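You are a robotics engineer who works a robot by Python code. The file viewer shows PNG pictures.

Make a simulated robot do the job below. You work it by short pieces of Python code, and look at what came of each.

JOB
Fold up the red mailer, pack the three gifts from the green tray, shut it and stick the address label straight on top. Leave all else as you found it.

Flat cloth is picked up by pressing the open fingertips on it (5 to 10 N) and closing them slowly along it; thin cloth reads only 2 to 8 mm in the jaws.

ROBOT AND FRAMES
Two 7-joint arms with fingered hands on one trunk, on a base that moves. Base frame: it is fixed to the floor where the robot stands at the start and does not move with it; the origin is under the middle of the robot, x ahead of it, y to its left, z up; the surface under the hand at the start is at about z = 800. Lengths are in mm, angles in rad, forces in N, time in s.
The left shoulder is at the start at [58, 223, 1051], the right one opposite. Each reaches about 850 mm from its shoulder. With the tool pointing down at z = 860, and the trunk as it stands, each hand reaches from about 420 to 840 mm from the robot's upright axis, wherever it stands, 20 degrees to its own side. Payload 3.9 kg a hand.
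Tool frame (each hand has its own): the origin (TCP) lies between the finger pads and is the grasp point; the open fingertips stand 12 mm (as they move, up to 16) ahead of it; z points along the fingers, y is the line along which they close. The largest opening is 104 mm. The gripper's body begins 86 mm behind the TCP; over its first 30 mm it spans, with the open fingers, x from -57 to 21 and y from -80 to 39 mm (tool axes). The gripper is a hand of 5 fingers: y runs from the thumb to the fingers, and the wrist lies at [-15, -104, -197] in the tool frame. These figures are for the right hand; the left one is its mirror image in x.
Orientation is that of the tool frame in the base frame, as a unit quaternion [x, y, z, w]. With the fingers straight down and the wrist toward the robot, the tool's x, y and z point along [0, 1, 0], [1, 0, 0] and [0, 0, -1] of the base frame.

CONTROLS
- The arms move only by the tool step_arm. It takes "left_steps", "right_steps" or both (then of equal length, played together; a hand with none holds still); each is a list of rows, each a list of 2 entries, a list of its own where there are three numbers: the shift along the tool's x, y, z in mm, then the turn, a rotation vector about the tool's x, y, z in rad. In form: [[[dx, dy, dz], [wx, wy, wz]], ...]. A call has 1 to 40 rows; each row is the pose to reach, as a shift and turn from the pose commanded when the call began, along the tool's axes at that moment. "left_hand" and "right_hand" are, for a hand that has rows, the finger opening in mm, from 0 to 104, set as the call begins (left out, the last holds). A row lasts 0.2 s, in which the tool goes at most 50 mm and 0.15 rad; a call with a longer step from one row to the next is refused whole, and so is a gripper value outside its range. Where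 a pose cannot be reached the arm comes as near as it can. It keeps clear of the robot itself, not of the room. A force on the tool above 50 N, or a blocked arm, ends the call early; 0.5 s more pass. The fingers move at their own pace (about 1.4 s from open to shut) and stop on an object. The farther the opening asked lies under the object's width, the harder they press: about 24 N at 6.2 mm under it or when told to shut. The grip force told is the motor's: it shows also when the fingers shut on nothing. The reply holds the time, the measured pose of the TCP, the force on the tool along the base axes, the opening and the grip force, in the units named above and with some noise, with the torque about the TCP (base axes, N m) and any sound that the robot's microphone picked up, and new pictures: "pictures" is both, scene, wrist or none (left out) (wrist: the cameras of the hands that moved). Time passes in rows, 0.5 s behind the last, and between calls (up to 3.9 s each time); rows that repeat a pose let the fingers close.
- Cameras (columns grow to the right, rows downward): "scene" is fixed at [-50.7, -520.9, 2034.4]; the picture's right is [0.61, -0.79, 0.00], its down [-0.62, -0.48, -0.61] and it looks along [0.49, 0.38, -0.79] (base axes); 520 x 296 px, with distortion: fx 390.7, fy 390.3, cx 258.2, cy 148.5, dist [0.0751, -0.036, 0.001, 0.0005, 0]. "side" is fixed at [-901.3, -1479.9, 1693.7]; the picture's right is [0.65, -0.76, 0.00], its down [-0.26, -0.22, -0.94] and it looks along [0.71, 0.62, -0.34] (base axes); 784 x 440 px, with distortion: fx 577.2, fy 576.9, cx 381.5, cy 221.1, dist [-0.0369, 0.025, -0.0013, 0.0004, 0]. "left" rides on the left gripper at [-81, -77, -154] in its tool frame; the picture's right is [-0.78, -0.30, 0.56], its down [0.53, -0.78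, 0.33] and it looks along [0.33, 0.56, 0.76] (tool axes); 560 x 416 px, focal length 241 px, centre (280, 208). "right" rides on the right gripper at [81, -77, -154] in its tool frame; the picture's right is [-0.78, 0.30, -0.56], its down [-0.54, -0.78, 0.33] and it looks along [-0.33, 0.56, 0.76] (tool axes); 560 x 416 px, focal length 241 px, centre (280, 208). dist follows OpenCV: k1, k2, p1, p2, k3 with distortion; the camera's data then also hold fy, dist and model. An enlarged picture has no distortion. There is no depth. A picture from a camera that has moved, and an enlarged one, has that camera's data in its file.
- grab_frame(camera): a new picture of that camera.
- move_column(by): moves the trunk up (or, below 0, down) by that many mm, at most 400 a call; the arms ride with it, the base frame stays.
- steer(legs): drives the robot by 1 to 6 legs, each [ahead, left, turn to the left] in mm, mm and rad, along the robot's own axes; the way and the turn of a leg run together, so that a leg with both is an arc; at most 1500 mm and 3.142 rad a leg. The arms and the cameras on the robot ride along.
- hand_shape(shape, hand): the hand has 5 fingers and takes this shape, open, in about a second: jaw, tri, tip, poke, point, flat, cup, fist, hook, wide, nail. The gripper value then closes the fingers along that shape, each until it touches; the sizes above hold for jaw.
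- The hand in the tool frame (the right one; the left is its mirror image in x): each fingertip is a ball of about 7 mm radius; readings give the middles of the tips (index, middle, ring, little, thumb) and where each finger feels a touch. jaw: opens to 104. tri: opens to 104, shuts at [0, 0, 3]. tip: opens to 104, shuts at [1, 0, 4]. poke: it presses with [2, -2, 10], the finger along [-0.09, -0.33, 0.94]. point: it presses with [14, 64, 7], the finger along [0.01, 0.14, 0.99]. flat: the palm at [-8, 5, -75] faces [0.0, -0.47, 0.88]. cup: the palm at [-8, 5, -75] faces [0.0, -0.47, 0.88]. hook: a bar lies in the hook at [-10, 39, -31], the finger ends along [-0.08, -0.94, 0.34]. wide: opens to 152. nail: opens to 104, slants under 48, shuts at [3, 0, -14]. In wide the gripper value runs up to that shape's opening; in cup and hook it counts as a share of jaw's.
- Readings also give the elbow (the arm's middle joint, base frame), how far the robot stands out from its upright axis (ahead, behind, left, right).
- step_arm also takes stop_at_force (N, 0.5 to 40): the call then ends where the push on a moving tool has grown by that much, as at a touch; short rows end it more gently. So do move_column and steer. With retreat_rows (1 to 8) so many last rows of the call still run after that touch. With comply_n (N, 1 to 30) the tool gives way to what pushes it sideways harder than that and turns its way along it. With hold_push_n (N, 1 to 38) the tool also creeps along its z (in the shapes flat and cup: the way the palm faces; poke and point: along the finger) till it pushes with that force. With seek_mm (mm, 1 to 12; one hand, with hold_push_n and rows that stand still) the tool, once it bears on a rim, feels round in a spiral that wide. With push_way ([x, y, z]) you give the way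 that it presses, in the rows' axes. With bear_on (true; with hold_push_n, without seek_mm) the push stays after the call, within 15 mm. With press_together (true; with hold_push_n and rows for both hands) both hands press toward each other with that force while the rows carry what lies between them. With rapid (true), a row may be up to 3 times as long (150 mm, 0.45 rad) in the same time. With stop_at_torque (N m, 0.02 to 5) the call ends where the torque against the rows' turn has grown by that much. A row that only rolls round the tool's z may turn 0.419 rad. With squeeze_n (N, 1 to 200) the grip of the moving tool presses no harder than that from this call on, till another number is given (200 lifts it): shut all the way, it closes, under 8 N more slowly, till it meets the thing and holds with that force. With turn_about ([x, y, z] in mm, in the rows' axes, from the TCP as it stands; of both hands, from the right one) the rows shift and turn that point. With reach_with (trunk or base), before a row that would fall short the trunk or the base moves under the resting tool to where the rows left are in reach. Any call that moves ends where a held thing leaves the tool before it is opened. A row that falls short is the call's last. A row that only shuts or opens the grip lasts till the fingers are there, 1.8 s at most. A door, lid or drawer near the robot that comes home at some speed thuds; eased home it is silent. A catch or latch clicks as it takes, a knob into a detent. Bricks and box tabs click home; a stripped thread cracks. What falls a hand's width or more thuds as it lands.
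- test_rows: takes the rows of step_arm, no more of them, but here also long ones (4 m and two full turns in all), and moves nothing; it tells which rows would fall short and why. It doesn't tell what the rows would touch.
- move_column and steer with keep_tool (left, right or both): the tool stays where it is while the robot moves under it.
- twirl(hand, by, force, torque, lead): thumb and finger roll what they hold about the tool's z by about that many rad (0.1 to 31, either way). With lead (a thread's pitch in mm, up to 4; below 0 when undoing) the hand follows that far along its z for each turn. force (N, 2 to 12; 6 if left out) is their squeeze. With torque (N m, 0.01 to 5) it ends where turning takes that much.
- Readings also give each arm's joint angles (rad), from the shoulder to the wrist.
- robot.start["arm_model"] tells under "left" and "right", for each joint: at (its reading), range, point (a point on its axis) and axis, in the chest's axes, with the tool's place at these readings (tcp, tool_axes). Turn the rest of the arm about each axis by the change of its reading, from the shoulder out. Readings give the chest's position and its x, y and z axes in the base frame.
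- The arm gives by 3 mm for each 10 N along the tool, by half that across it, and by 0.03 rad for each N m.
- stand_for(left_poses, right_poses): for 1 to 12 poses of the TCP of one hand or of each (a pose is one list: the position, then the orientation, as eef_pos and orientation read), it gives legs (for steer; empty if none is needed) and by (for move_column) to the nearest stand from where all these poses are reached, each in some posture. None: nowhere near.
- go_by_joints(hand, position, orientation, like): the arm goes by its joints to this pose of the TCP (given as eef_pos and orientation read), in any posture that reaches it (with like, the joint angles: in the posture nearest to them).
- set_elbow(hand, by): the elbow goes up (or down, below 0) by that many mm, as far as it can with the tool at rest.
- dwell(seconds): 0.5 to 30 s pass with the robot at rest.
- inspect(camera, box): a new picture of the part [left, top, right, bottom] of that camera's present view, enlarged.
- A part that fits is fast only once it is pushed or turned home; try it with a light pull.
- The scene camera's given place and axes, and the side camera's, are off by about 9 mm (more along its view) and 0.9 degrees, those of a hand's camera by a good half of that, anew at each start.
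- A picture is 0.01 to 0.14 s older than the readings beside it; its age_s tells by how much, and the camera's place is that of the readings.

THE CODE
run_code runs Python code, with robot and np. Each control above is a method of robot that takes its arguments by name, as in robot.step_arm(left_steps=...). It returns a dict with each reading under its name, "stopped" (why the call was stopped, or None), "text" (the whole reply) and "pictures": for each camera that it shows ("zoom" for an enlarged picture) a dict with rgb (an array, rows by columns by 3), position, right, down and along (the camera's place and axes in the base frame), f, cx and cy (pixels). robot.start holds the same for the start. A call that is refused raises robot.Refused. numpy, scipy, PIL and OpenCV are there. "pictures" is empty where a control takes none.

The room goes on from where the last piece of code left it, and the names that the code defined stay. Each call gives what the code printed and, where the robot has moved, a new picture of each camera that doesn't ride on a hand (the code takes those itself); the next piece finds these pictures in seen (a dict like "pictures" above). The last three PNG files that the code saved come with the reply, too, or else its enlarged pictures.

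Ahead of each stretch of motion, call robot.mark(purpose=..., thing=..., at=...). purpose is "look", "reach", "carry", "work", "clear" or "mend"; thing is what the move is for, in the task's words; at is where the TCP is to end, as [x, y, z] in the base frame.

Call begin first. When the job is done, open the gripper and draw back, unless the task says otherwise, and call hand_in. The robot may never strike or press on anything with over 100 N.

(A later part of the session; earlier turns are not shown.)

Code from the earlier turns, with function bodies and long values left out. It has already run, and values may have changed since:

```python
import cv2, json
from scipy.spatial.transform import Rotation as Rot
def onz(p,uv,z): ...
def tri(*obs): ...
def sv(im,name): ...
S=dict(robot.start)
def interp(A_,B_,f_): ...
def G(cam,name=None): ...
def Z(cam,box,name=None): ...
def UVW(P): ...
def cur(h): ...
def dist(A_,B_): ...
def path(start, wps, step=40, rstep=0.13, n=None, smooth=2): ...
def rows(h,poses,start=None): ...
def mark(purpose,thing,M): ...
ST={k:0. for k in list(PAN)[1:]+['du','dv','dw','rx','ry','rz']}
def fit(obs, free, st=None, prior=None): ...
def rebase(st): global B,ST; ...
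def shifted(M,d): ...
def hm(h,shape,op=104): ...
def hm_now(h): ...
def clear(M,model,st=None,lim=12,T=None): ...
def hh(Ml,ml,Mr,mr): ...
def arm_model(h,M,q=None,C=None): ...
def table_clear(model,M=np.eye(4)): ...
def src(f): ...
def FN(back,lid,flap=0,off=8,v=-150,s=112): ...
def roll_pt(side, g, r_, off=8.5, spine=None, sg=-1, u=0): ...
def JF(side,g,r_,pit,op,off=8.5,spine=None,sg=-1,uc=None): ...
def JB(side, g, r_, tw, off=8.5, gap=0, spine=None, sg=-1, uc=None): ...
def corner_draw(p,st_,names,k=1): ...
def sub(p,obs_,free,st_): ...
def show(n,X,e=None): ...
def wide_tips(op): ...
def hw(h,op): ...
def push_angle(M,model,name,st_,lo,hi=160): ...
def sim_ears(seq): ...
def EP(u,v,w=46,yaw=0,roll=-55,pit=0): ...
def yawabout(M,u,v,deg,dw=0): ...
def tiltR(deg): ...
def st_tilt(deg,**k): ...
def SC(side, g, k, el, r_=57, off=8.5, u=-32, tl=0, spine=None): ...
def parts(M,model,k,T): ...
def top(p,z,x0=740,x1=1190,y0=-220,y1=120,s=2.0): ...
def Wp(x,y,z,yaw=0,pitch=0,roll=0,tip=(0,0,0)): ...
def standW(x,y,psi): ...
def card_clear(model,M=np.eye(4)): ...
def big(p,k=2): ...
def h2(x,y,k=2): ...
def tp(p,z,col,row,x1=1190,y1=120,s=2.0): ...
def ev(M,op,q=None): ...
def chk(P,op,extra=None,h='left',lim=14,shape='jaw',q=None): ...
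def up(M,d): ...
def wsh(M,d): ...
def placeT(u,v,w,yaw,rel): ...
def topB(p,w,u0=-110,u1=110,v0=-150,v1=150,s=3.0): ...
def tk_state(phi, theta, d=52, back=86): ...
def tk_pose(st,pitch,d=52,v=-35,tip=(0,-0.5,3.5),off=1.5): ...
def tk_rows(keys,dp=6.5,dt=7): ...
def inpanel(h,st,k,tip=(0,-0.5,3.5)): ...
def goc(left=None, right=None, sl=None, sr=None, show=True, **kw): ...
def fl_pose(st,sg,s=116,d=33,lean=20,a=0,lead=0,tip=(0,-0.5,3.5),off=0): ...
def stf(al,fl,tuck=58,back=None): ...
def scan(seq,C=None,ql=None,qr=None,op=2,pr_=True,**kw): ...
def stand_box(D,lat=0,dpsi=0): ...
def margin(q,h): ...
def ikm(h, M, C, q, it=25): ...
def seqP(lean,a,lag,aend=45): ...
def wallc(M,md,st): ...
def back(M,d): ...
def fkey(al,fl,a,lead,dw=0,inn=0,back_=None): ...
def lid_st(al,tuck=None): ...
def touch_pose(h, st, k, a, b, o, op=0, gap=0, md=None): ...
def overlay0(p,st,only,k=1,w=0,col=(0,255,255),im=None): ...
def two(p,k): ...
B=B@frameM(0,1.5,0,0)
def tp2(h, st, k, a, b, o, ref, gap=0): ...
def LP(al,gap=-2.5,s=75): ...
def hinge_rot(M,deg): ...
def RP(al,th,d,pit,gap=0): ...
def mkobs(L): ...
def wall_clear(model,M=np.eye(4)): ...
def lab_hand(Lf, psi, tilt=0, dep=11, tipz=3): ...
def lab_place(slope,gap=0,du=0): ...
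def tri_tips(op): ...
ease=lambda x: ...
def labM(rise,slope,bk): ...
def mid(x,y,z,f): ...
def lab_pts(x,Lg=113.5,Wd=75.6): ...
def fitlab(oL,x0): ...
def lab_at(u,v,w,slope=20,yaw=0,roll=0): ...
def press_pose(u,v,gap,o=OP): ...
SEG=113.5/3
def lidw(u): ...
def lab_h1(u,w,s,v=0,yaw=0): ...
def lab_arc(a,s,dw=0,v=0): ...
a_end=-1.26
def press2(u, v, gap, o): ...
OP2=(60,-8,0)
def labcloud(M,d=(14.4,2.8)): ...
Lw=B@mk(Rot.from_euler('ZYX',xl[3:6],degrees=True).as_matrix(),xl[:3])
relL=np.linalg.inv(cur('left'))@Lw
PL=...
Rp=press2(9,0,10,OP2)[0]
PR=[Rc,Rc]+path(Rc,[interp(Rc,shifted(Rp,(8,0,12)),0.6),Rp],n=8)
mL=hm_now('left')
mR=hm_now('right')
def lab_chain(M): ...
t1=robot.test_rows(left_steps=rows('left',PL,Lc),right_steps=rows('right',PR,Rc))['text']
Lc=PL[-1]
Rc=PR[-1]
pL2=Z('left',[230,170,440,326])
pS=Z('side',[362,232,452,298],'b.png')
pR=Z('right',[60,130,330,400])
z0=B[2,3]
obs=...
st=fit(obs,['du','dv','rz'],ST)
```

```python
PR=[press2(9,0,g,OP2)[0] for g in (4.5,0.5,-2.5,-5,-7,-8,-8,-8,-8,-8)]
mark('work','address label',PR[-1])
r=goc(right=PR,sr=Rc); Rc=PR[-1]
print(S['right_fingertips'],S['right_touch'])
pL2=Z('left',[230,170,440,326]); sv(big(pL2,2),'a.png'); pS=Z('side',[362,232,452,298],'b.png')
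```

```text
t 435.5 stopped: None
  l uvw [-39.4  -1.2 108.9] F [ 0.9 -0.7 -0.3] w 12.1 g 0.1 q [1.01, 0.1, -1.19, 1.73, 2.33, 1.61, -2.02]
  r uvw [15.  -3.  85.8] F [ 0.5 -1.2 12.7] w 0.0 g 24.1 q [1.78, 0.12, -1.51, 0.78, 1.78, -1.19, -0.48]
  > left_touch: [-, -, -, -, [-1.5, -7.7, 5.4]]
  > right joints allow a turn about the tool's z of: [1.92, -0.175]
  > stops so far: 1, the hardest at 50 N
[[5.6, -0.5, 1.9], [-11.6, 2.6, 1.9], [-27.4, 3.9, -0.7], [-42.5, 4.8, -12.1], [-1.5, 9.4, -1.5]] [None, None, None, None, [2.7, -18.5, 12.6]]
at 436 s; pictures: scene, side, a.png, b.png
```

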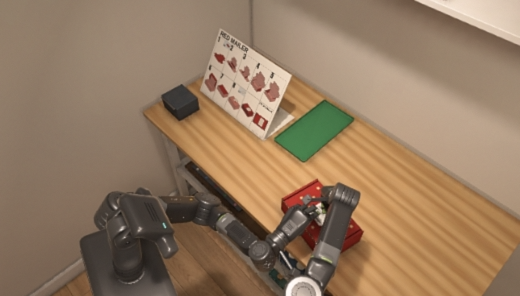

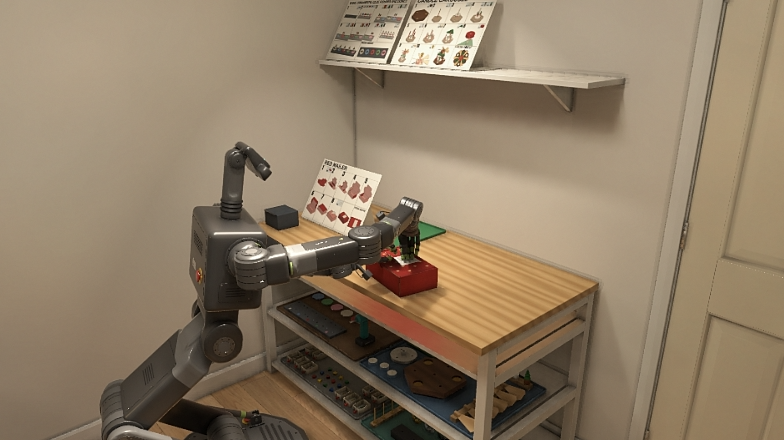

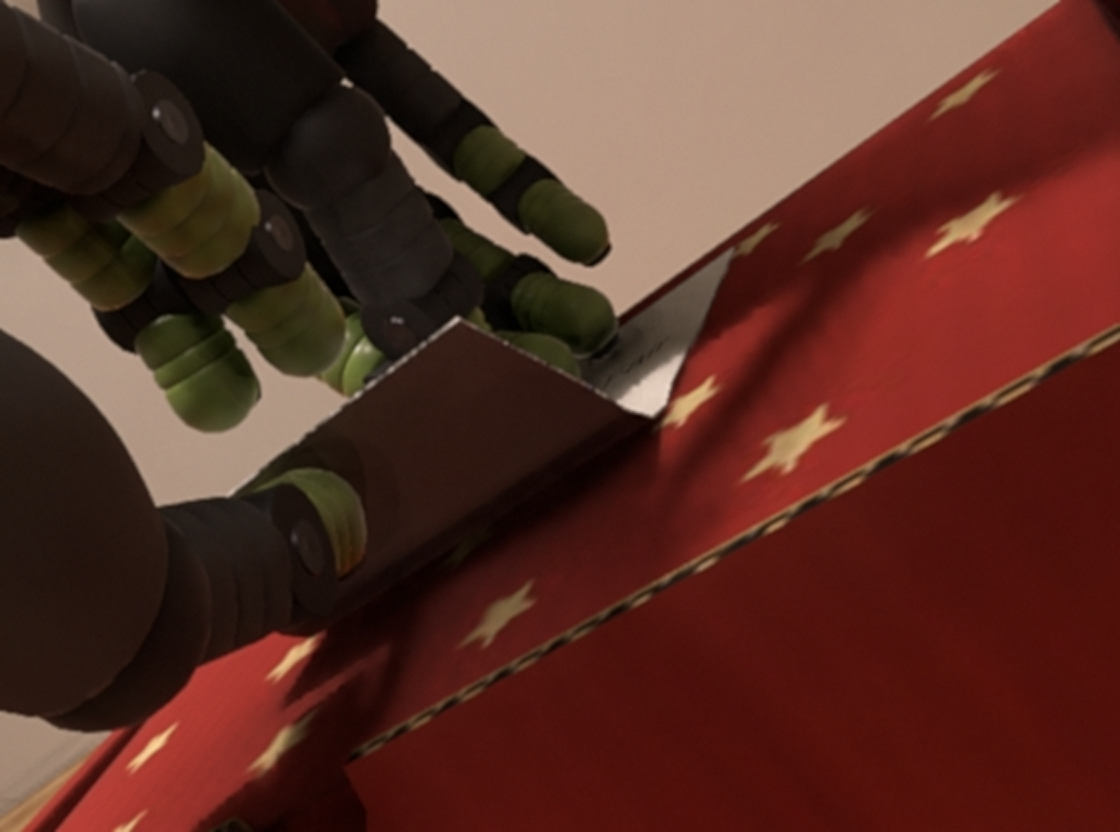

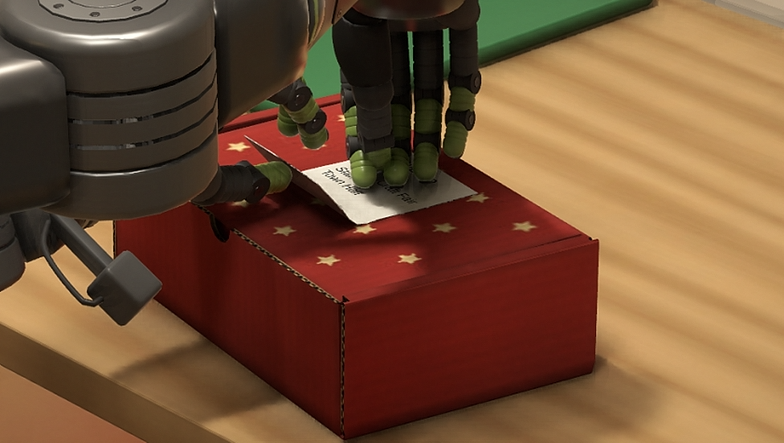

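```python
nrm=np.array([-0.77,0,-0.64])
PL=[shifted(Lc,nrm*d) for d in (1,3,5,6,6,6)]
PR=[press2(9,0,g,OP2)[0] for g in (-9.5,-11,-11,-11,-11,-11)]
mark('mend','address label',PL[-1])
r=goc(left=PL,right=PR,sl=Lc,sr=Rc); Rc=PR[-1]; Lc=PL[-1]
print(S['left_fingertips'],S['left_touch'],S['left_moment'])
pL2=Z('left',[230,170,440,326]); sv(big(pL2,2),'a.png'); pS=Z('side',[362,232,452,298],'b.png')
```

```text
t 436.9 stopped: None
  l uvw [-43.8   1.8 104.3] F [-0.4 -0.3  0.2] w 11.1 g 0.0 q [1.0, 0.1, -1.2, 1.74, 2.32, 1.61, -2.01]
  r uvw [15.1 -2.6 85.5] F [ 0.4  0.3 17.8] w 0.0 g 23.8 q [1.78, 0.12, -1.51, 0.78, 1.78, -1.19, -0.48]
  > left joints allow a turn about the tool's z of: [0.873, -1.047]
  > right joints allow a turn about the tool's z of: [1.92, -0.175]
  > stops so far: 1, the hardest at 50 N
[[-8.7, 12.9, 4.4], [7.7, 12.4, 4.3], [24.0, -7.0, -55.6], [35.9, -8.4, -61.3], [1.1, -14.5, 3.5]] [None, None, None, None, [-1.5, -7.7, 5.4]] [0.0, 0.01, -0.01]
at 437 s; pictures: scene, side, a.png, b.png
```

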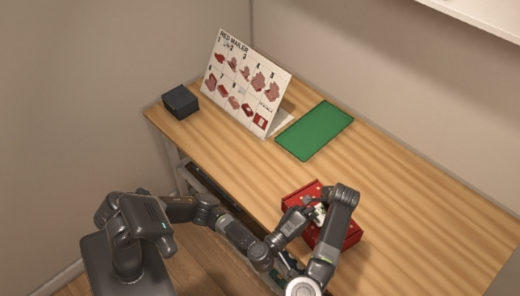

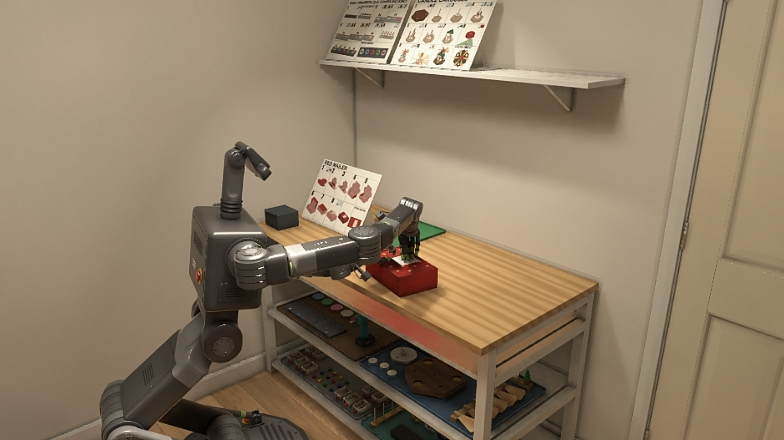

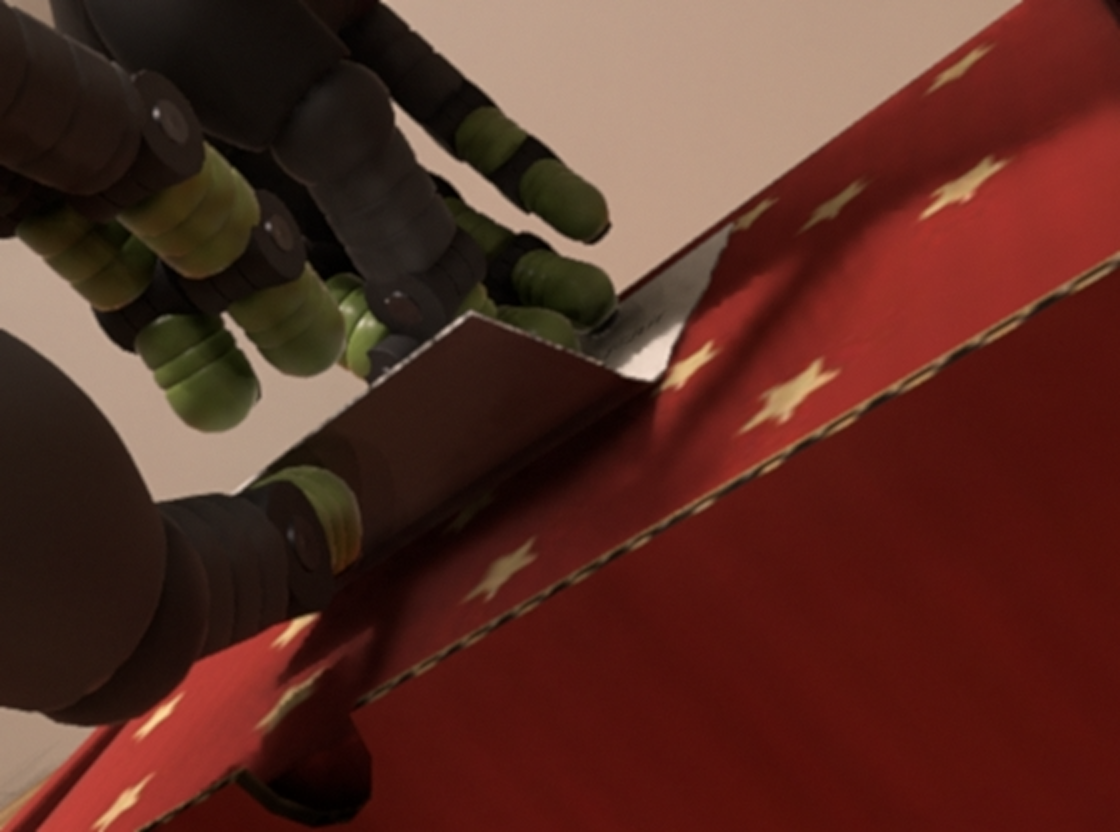

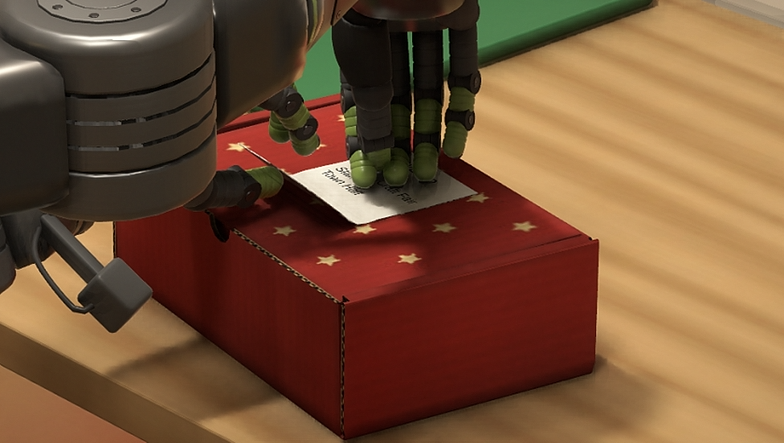

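```python
PL=[shifted(Lc,(-d,-0.3*d,0)) for d in (1.5,3.5,5.5,6.5,6.5,6.5)]
mark('mend','address label',PL[-1])
r=goc(left=PL,sl=Lc); Lc=PL[-1]; print(UVW(Lc[:3,3]).round(1))
print(S['left_fingertips'],S['left_touch'],S['left_moment'])
pL2=Z('left',[230,170,440,326]); sv(big(pL2,2),'a.png'); pS=Z('side',[362,232,452,298],'b.png')
```

```text
t 438.2 stopped: None
  l uvw [-50.8  -1.1 106.1] F [ 1.3 -1.  -0.5] w 10.7 g 0.0 q [1.0, 0.1, -1.21, 1.74, 2.32, 1.63, -2.01]
  r uvw [15.1 -2.6 85.5] F [ 0.7  0.  17.2] w 0.0 g 23.6 q [1.78, 0.11, -1.51, 0.78, 1.78, -1.19, -0.48]
  > left joints allow a turn about the tool's z of: [0.873, -1.047]
  > stops so far: 1, the hardest at 50 N
[-50.5  -2.6 106.6]
[[-8.7, 12.9, 4.4], [7.7, 12.4, 4.3], [24.0, -7.0, -55.6], [35.9, -8.4, -61.3], [1.1, -12.3, 2.7]] [None, None, None, None, [-1.5, -7.7, 5.4]] [0.01, 0.0, -0.02]
at 438 s; pictures: scene, side, a.png, b.png
```

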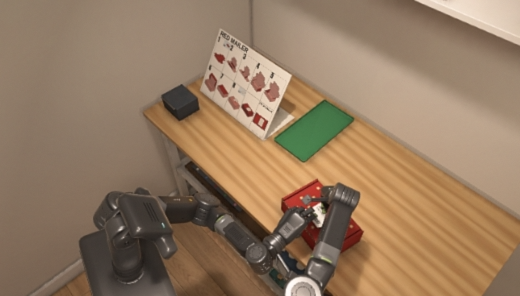

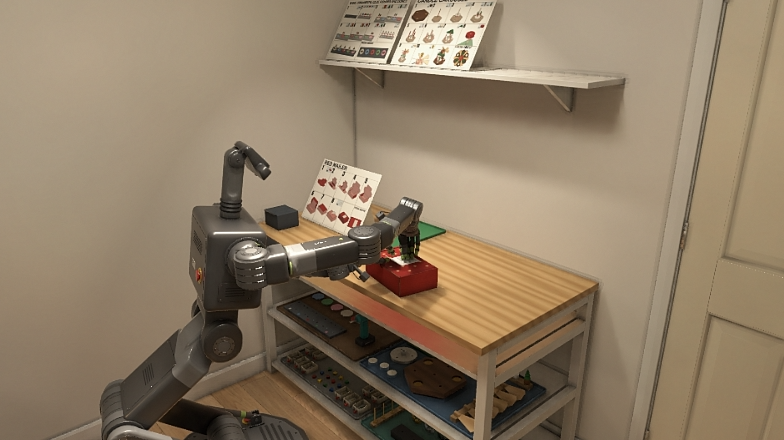

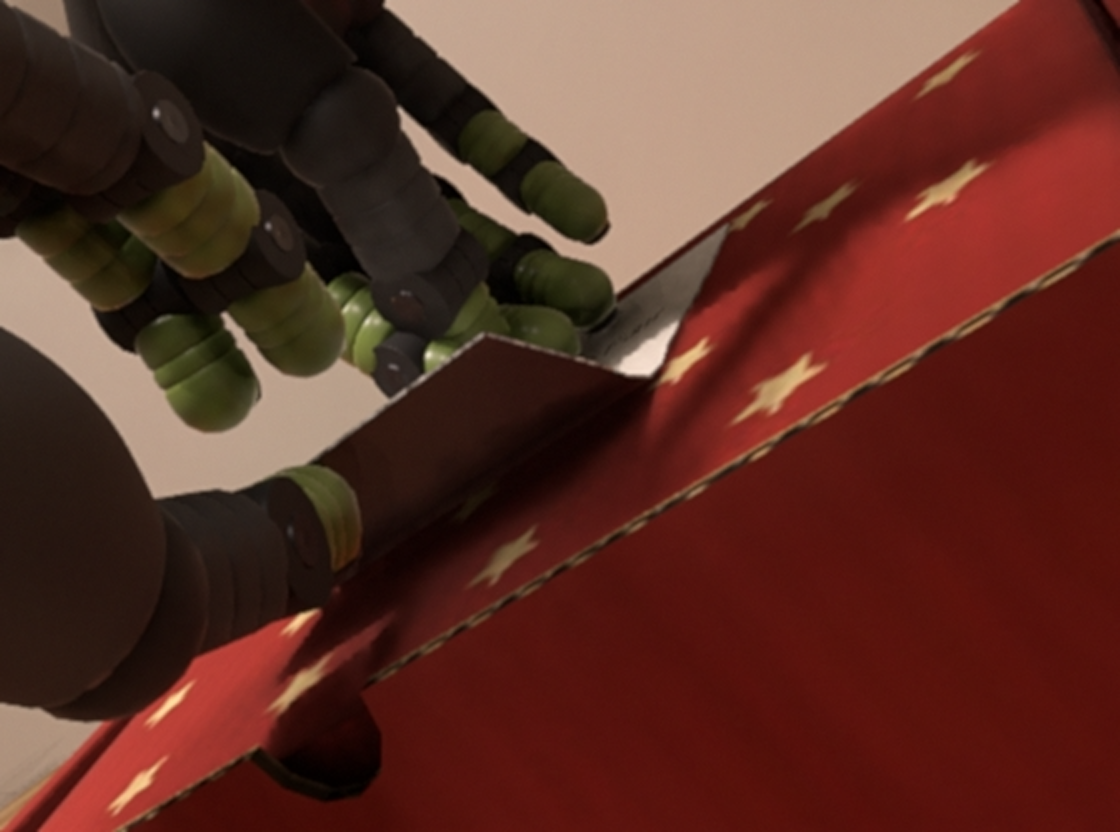

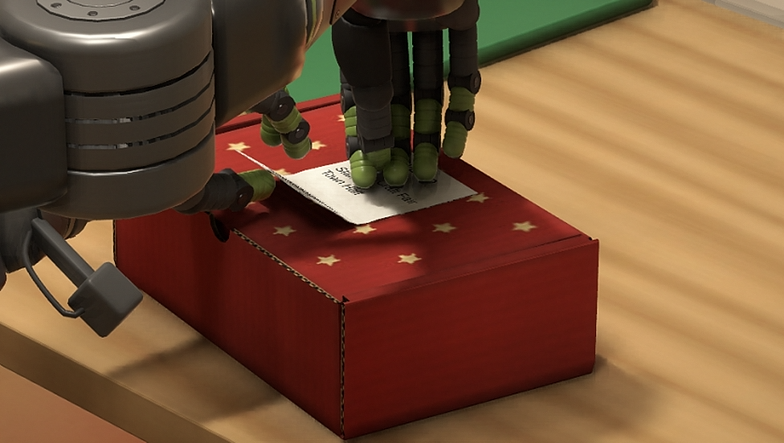

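```python
PL=[shifted(Lc,(-d,0,h_)) for d,h_ in ((2,0),(5,0),(8,0),(12,0.5),(17,2),(23,5),(28,8))]
mark('clear','address label',PL[-1])
r=goc(left=PL,sl=Lc); Lc=PL[-1]; print(UVW(Lc[:3,3]).round(1))
print(S['left_fingertips'],S['left_touch'],S['left_moment'])
pL2=Z('left',[230,170,440,326]); sv(big(pL2,2),'a.png'); pS=Z('side',[362,232,452,298],'b.png')
```

```text
t 440.1 stopped: None
  l uvw [-79.1  -1.  114.1] F [-0.  -0.5  0.3] w 10.7 g 0.0 q [0.98, 0.09, -1.23, 1.84, 2.29, 1.7, -2.07]
  r uvw [15.1 -2.6 85.5] F [ 0.2  0.2 17.2] w 0.0 g 23.5 q [1.78, 0.11, -1.51, 0.78, 1.78, -1.19, -0.48]
  > left joints allow a turn about the tool's z of: [0.873, -1.047]
  > stops so far: 1, the hardest at 50 N
[-78.5  -2.6 114.6]
[[-8.7, 12.9, 4.4], [7.7, 12.4, 4.3], [24.0, -7.0, -55.6], [35.9, -8.4, -61.3], [1.1, -12.3, 2.7]] [None, None, None, None, [-1.5, -7.7, 5.4]] [-0.02, -0.01, -0.02]
at 440 s; pictures: scene, side, a.png, b.png
```

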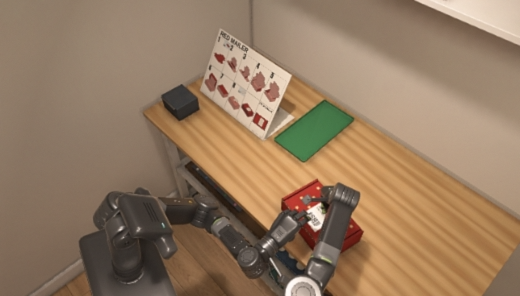

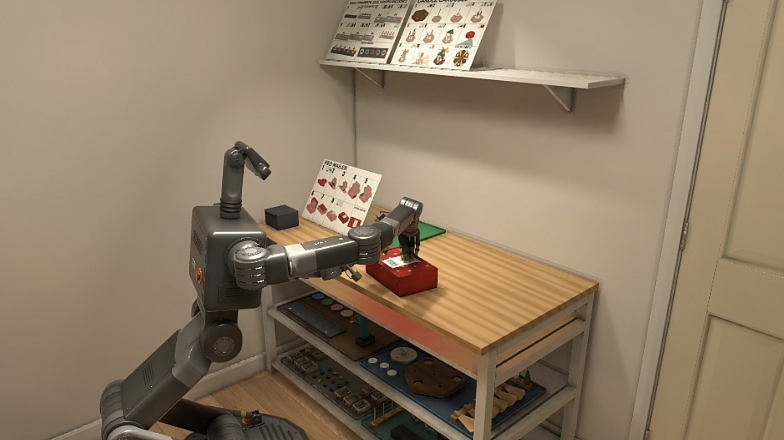

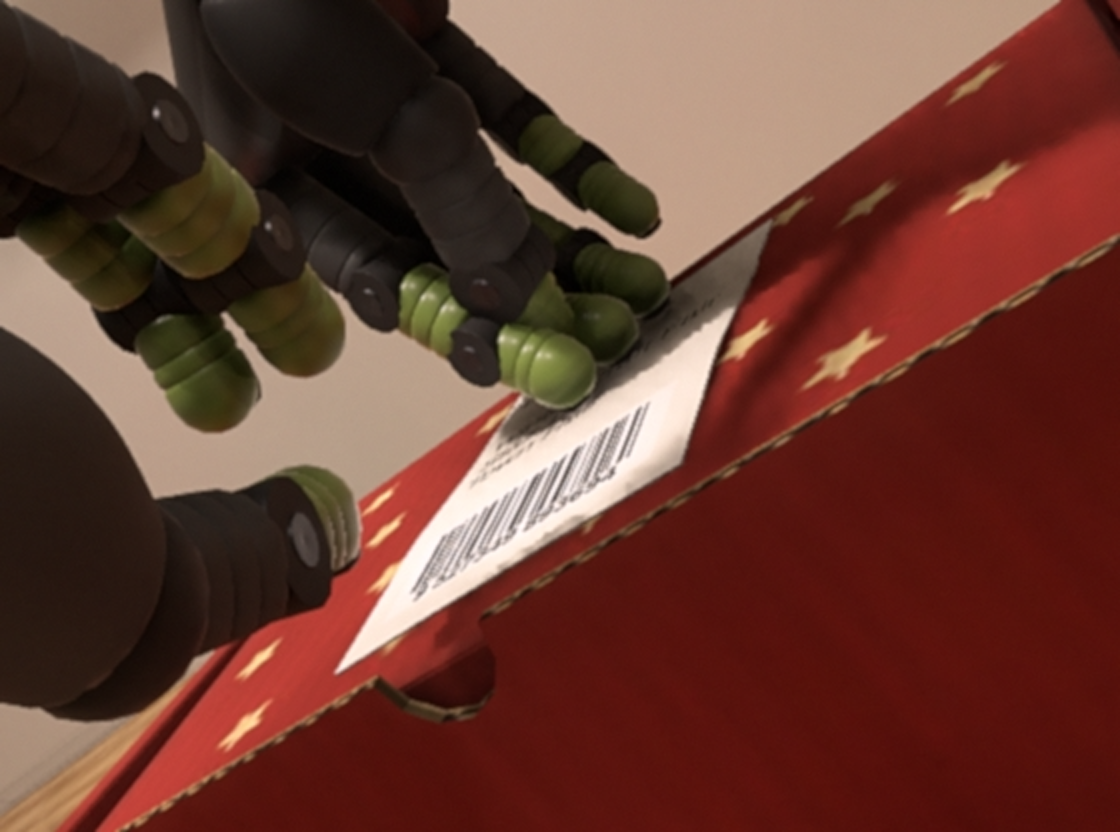

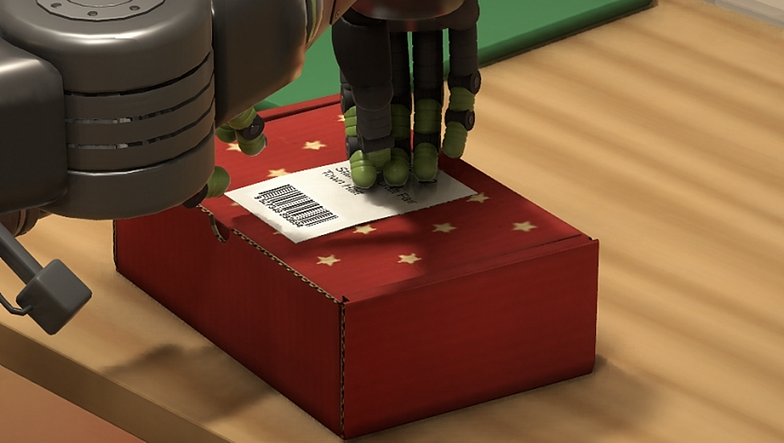

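```python
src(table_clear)
OP3=(62,0,0)
def dab(u,o=OP3): return [press2(u,2,g,o)[0] for g in (5,-1,-6,-8.5,-8.5,-8.5,-2,6)]
def hop(u0,u1,o=OP3): return [press2((u0+u1)/2,2,11,o)[0]]
PR=[press2(9,0,-3,OP2)[0],press2(9,0,6,OP2)[0],press2(20,1,11,(61,-4,0))[0]]+dab(30)+hop(30,-8)+dab(-8)+hop(-8,-46)+dab(-46)
Rend=press2(-60,-110,110,(35,8,0))[0]
PRo=path(PR[-1],[shifted(PR[-1],(0,-5,30)),Rend],step=35)
print(press2(30,2,0,OP3)[1].tolist())
Lend=shifted(Lc,(-85,130,85))
PL=path(Lc,[shifted(Lc,(-30,15,20)),Lend],step=25)
PLf=PL+[Lend]*(len(PR)-len(PL))
print(len(PL),len(PR),min(hh(a,mL,b,mR) for a,b in zip(PLf,PR)))
q=None
for M in PL:
    am,q,e=arm_model('left',M,q); print(table_clear(am),card_clear(am),round(e,1),end=' | ')
print()
t1=robot.test_rows(left_steps=rows('left',PLf,Lc),right_steps=rows('right',PR,Rc))['text']; print(t1.split('\n')[0])
```

```text
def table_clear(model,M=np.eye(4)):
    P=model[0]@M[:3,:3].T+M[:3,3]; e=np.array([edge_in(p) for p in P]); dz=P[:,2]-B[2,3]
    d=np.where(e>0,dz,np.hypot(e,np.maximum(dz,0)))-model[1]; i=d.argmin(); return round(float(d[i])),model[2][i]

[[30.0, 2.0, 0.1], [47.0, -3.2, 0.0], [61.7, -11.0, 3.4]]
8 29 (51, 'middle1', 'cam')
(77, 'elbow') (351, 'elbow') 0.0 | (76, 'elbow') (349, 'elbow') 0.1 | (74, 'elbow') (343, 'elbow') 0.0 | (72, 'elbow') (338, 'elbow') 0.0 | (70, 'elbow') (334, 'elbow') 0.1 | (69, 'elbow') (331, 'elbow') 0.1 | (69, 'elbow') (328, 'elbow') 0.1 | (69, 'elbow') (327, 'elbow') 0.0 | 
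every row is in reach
at 440 s; pictures: scene, side
```

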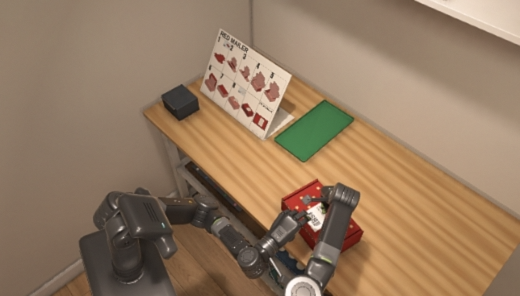

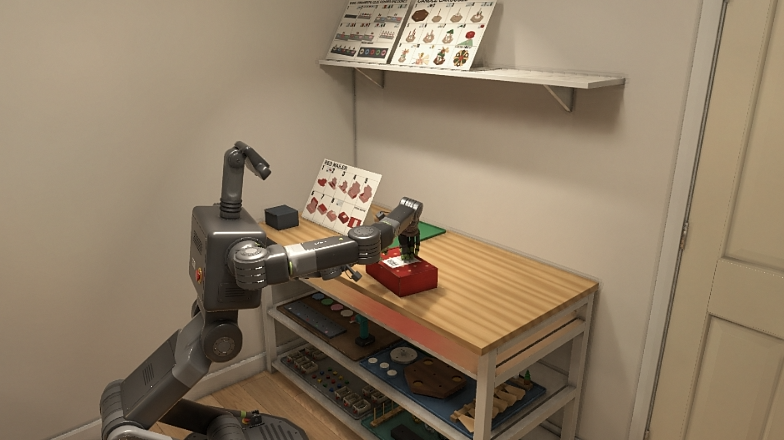

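```python
def down(u,o=OP3): return [press2(u,2,g,o)[0] for g in (8,2,-3,-7,-9,-9,-9)]
def lift(u,o=OP3,v=2): return [press2(u,v,g,o)[0] for g in (-2,7)]
PR=lift(9,OP2,0)+[press2(20,1,12,(61,-4,0))[0]]+down(30)
PL=path(Lc,[shifted(Lc,(-30,15,20)),Lend],n=len(PR))
mark('work','address label',PR[-1])
r=goc(left=PL,right=PR,sl=Lc,sr=Rc,left_hand=60); Lc=PL[-1]; Rc=PR[-1]
pS=Z('side',[362,232,452,298],'b.png'); pR=Z('right',[60,130,330,400]); sv(big(pR,2),'c.png')
```

```text
t 443.2 stopped: None
  l uvw [-163.3  127.   199.2] F [-0.7  0.5 -0.3] w 60.4 g 0.0 q [0.83, 0.28, -0.96, 2.46, 2.3, 1.8, -2.52]
  r uvw [36.1 -1.8 86.5] F [ 2.3  0.3 14.1] w 0.0 g 24.3 q [1.72, 0.13, -1.42, 0.73, 1.82, -1.11, -0.63]
  > left joints allow a turn about the tool's z of: [0.175, -1.222]
  > right joints allow a turn about the tool's z of: [2.094, -0.175]
  > stops so far: 1, the hardest at 50 N
at 443 s; pictures: scene, side, b.png, c.png
```

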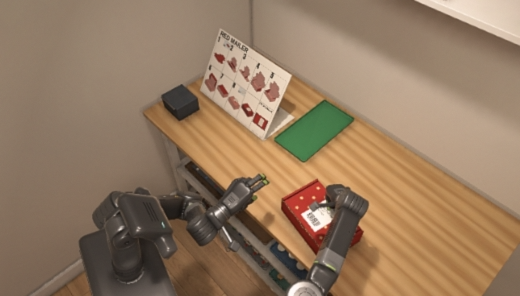

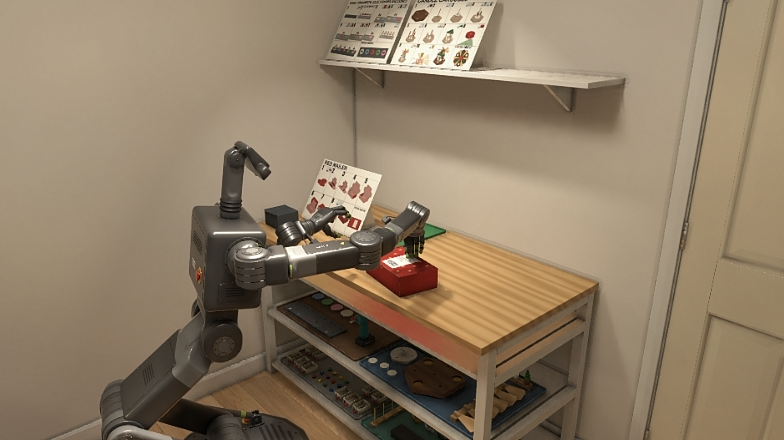

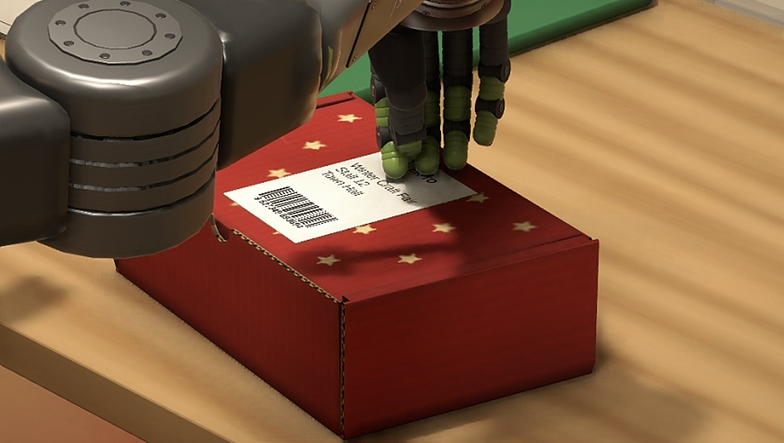

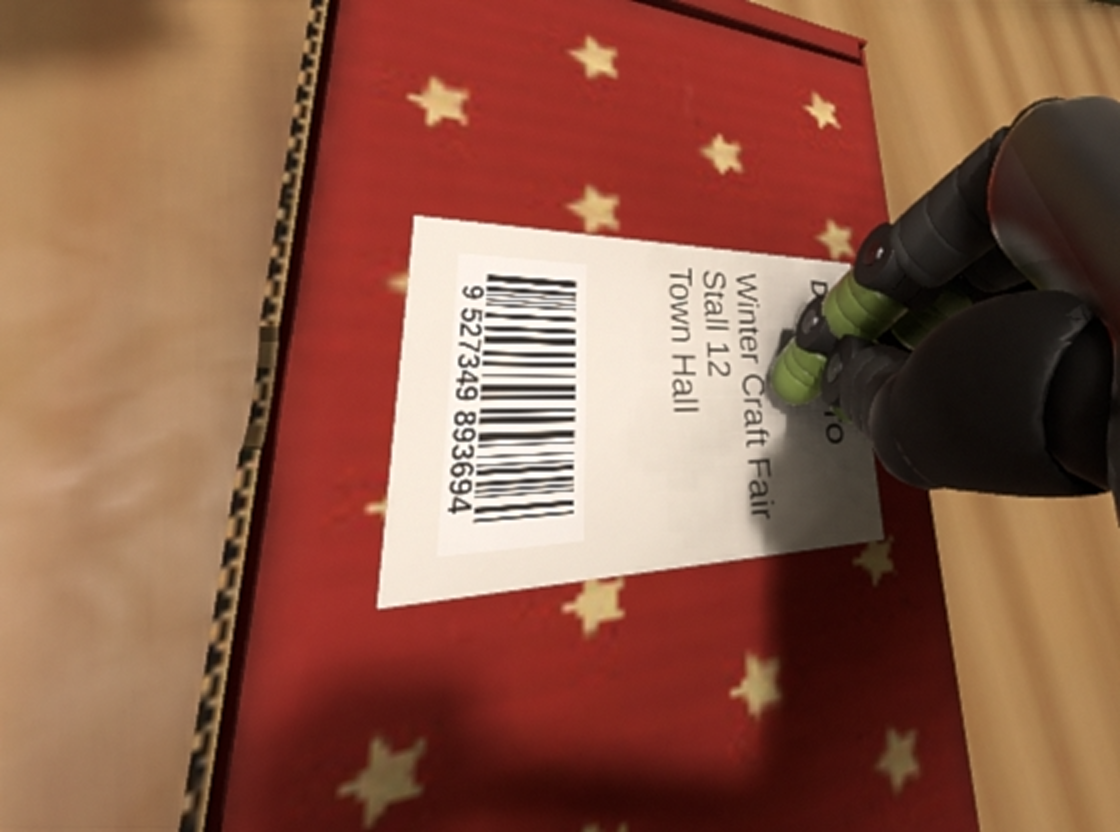

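```python
PR=lift(30)+[press2(11,2,13,OP3)[0]]+down(-8)+lift(-8)+[press2(-27,2,13,OP3)[0]]+down(-46)
mark('work','address label',PR[-1])
r=goc(right=PR,sr=Rc); Rc=PR[-1]
pS=Z('side',[362,232,452,298],'b.png'); pR=Z('right',[60,130,330,400]); sv(big(pR,2),'c.png')
```

```text
t 447.3 stopped: None
  l uvw [-162.6  127.4  198.5] F [-0.5 -0.5  0. ] w 60.4 g 0.1 q [0.83, 0.28, -0.96, 2.46, 2.31, 1.8, -2.52]
  r uvw [-40.   -1.6  84.2] F [-0.4 -0.  12.8] w 0.0 g 23.9 q [1.74, 0.38, -1.51, 1.29, 1.73, -1.0, -0.28]
  > right joints allow a turn about the tool's z of: [2.793, -0.873]
  > stops so far: 1, the hardest at 50 N
at 447 s; pictures: scene, side, b.png, c.png
```

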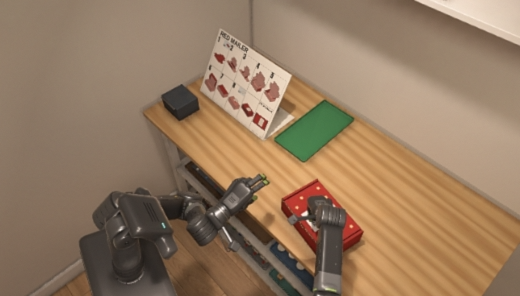

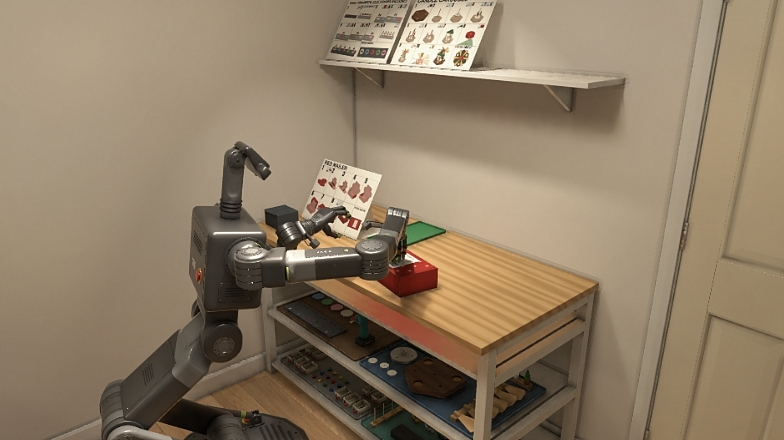

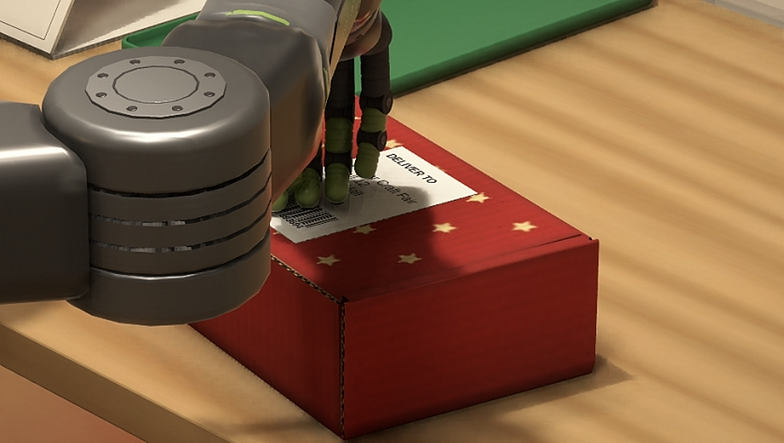

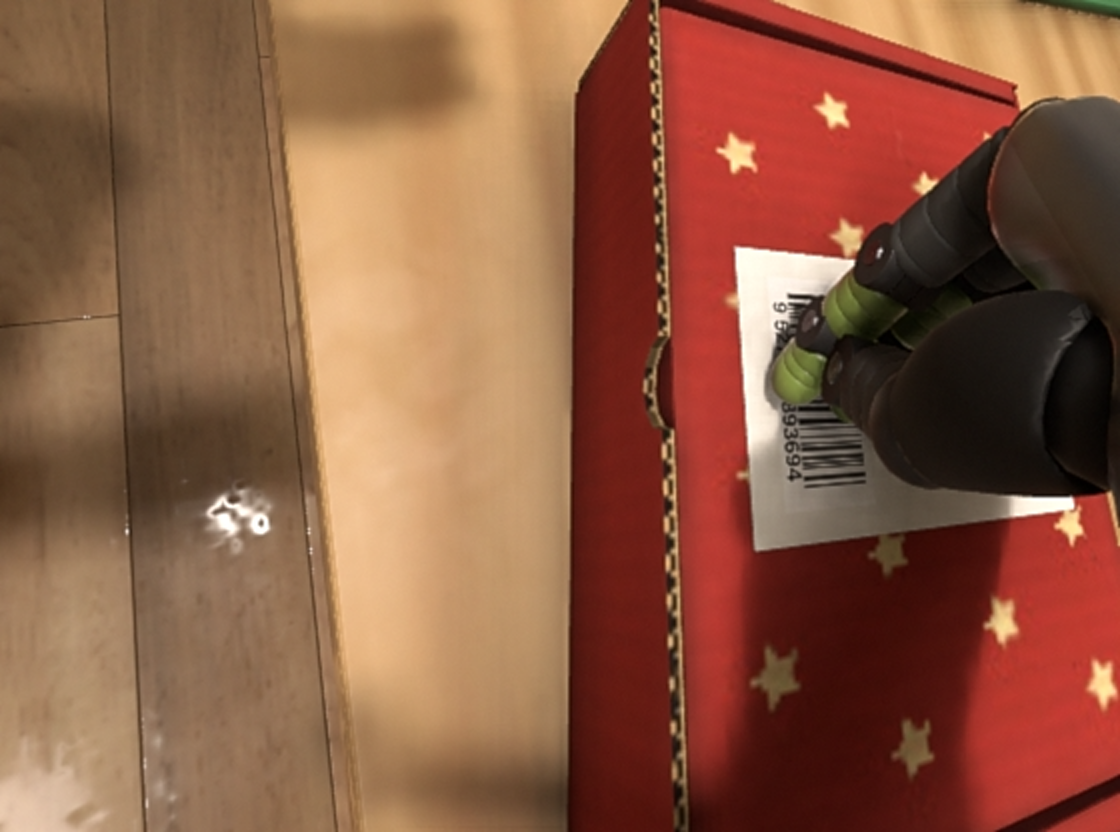

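```python
P1=[press2(-46,2,g,OP3)[0] for g in (-2,10,26)]
Rend=press2(-110,-230,140,(30,10,0))[0]
P2=path(P1[-1],[shifted(P1[-1],(-8,-25,45)),Rend],step=38)
t1=robot.test_rows(right_steps=rows('right',P1+P2,Rc))['text']; print(t1.split('\n')[0])
q=None; o=[]
for M in P2:
    am,q,e=arm_model('right',M,q); o.append((table_clear(am)[0],clear(M,hm('right','jaw',60),lim=25)))
print(o)
if 'short' not in t1.split('\n')[0]:
    mark('clear','address label',Rend)
    r=goc(right=P1,sr=Rc,show=False); Rc=P1[-1]
    r=goc(right=P2,sr=Rc,right_hand=60); Rc=P2[-1]
    pS=Z('side',[362,232,452,298],'a.png'); pC=Z('scene',[270,172,380,256]); sv(big(pC,2),'b.png'); pR=G('right'); sv(big(pR,2),'c.png')
```

```text
every row is in reach
[(272, {}), (296, {}), (310, {}), (324, {}), (339, {}), (355, {}), (370, {}), (380, {})]
t 451.4 stopped: None
  l uvw [-162.6  127.1  199.2] F [-0.4  0.1 -0.1] w 60.4 g 0.0 q [0.83, 0.28, -0.96, 2.46, 2.31, 1.79, -2.52]
  r uvw [-108.9 -237.1  223.1] F [-0.3  0.1 -0.6] w 60.1 g 0.0 q [1.96, 1.09, -1.4, 1.8, 1.63, -1.09, 0.17]
  > right joints allow a turn about the tool's z of: [3.142, -2.618]
  > stops so far: 1, the hardest at 50 N
at 451 s; pictures: scene, side, a.png, b.png, c.png
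```

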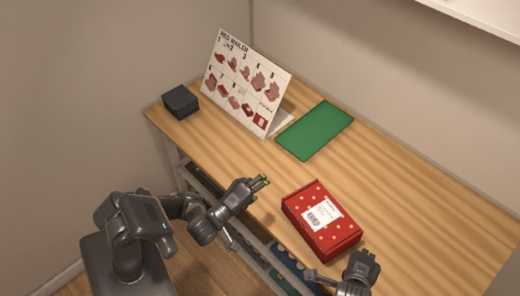

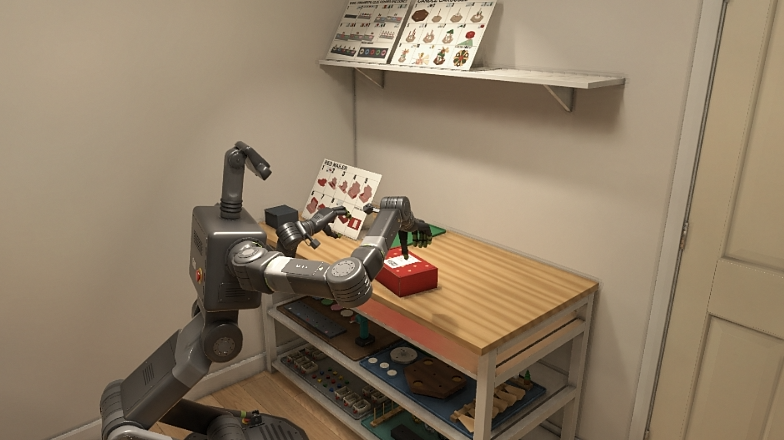

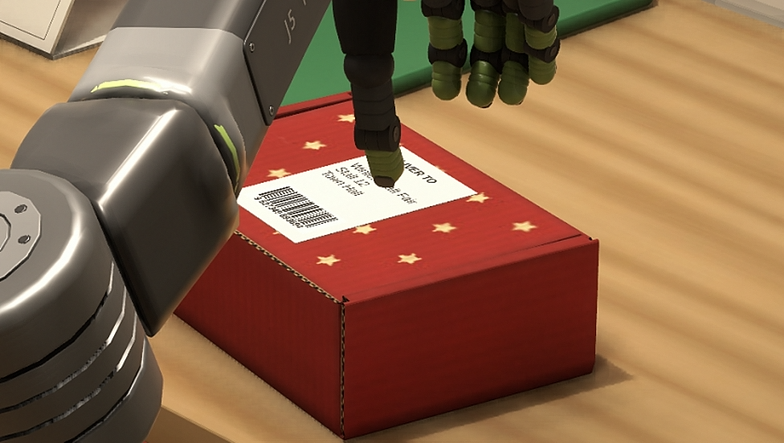

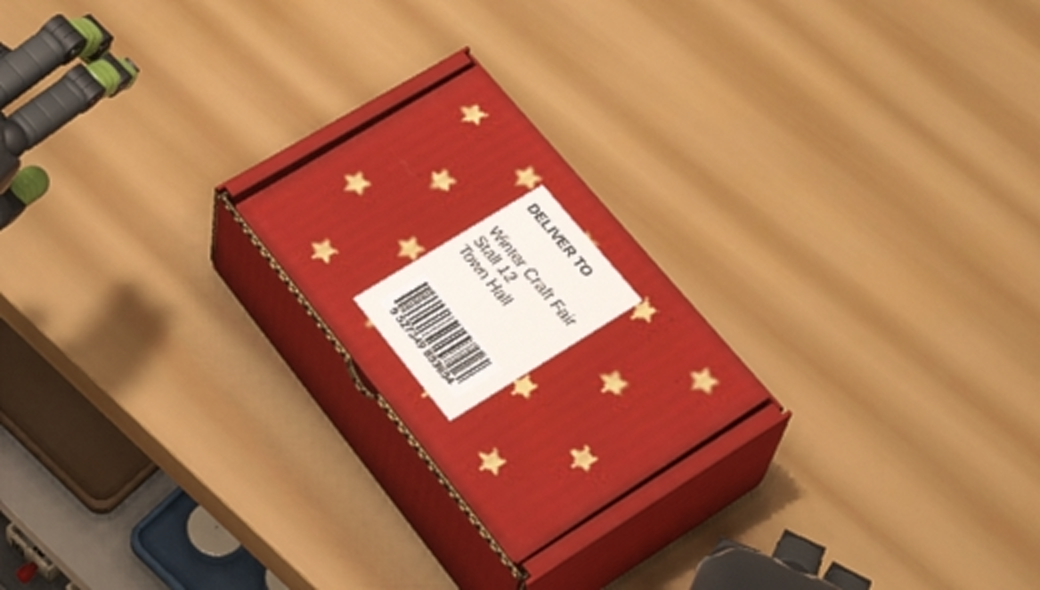

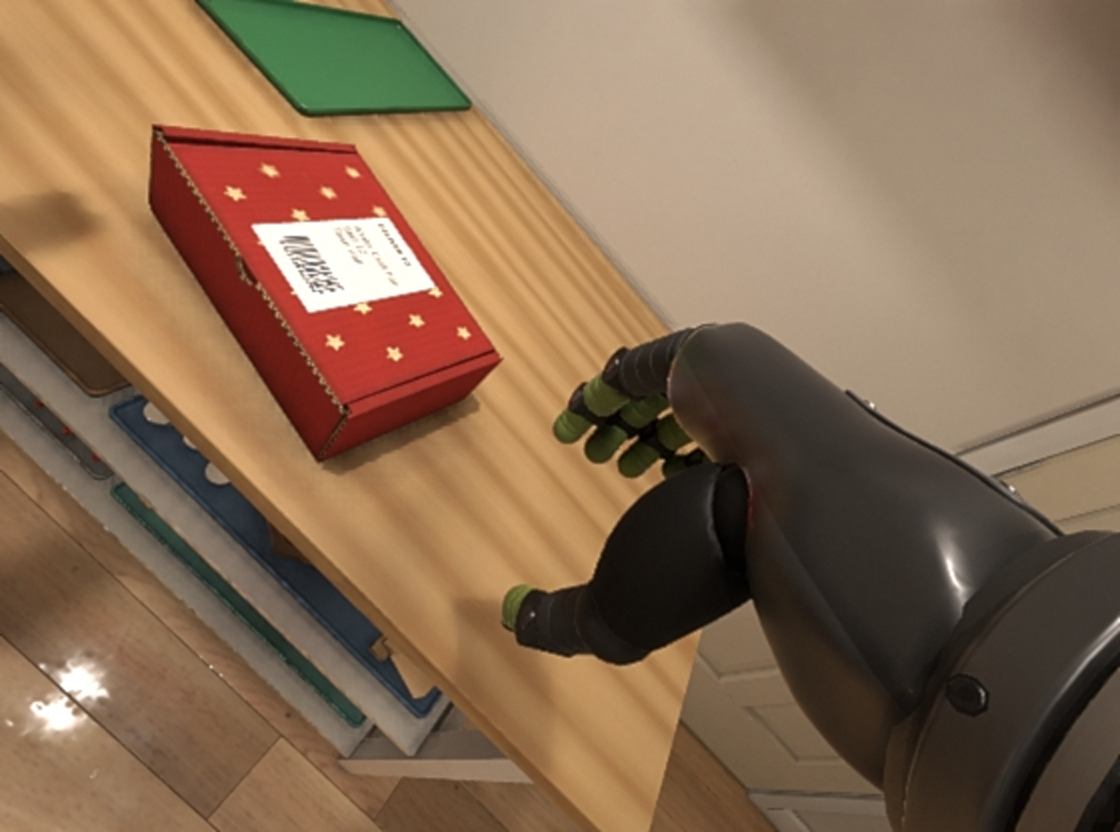

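```python
z0=B[2,3]
L_={k:UVW(onz(pC,h2(*uv),z0+w)) for k,(uv,w) in {'L0':((353,298),75.5),'R0':((449,421),75.5),'R3':((642,302),78),'L3':((543,184),78)}.items()}
Bx={k:UVW(onz(pC,h2(*uv),z0+79)) for k,uv in {'L0':(220,185),'L3':(468,46),'R3':(791,411),'R0':(527,583)}.items()}
ang=lambda d:np.degrees(np.arctan2(*((d['L3']-d['L0'])+(d['R3']-d['R0']))[[1,0]]))
print({k:v.round(1).tolist() for k,v in L_.items()},{k:v.round(1).tolist() for k,v in Bx.items()})
print('skew',round(ang(L_)-ang(Bx),2),'offset',(np.mean(list(L_.values()),0)-np.mean(list(Bx.values()),0)).round(1))
s0=robot.start['pictures']['scene']['rgb']; s1=G('scene')['rgb']
sv(cv2.resize(np.vstack([s0,s1]).astype(np.uint8),None,fx=2,fy=2,interpolation=cv2.INTER_CUBIC),'a.png')
pZ=Z('right',[60,50,270,240]); sv(big(pZ,2),'b.png'); pZ2=G('left'); sv(big(pZ2,2),'c.png')
```

```text
{'L0': [-56.5, 37.3, 75.5], 'R0': [-57.4, -38.6, 75.5], 'R3': [57.1, -39.7, 78.0], 'L3': [58.7, 37.0, 78.0]} {'L0': [-75.6, 121.7, 79.0], 'L3': [77.6, 121.2, 79.0], 'R3': [77.6, -121.1, 79.0], 'R0': [-77.9, -121.1, 79.0]}
skew -0.27 offset [ 0.  -1.2 -2.2]
at 451 s; pictures: a.png, b.png, c.png
```

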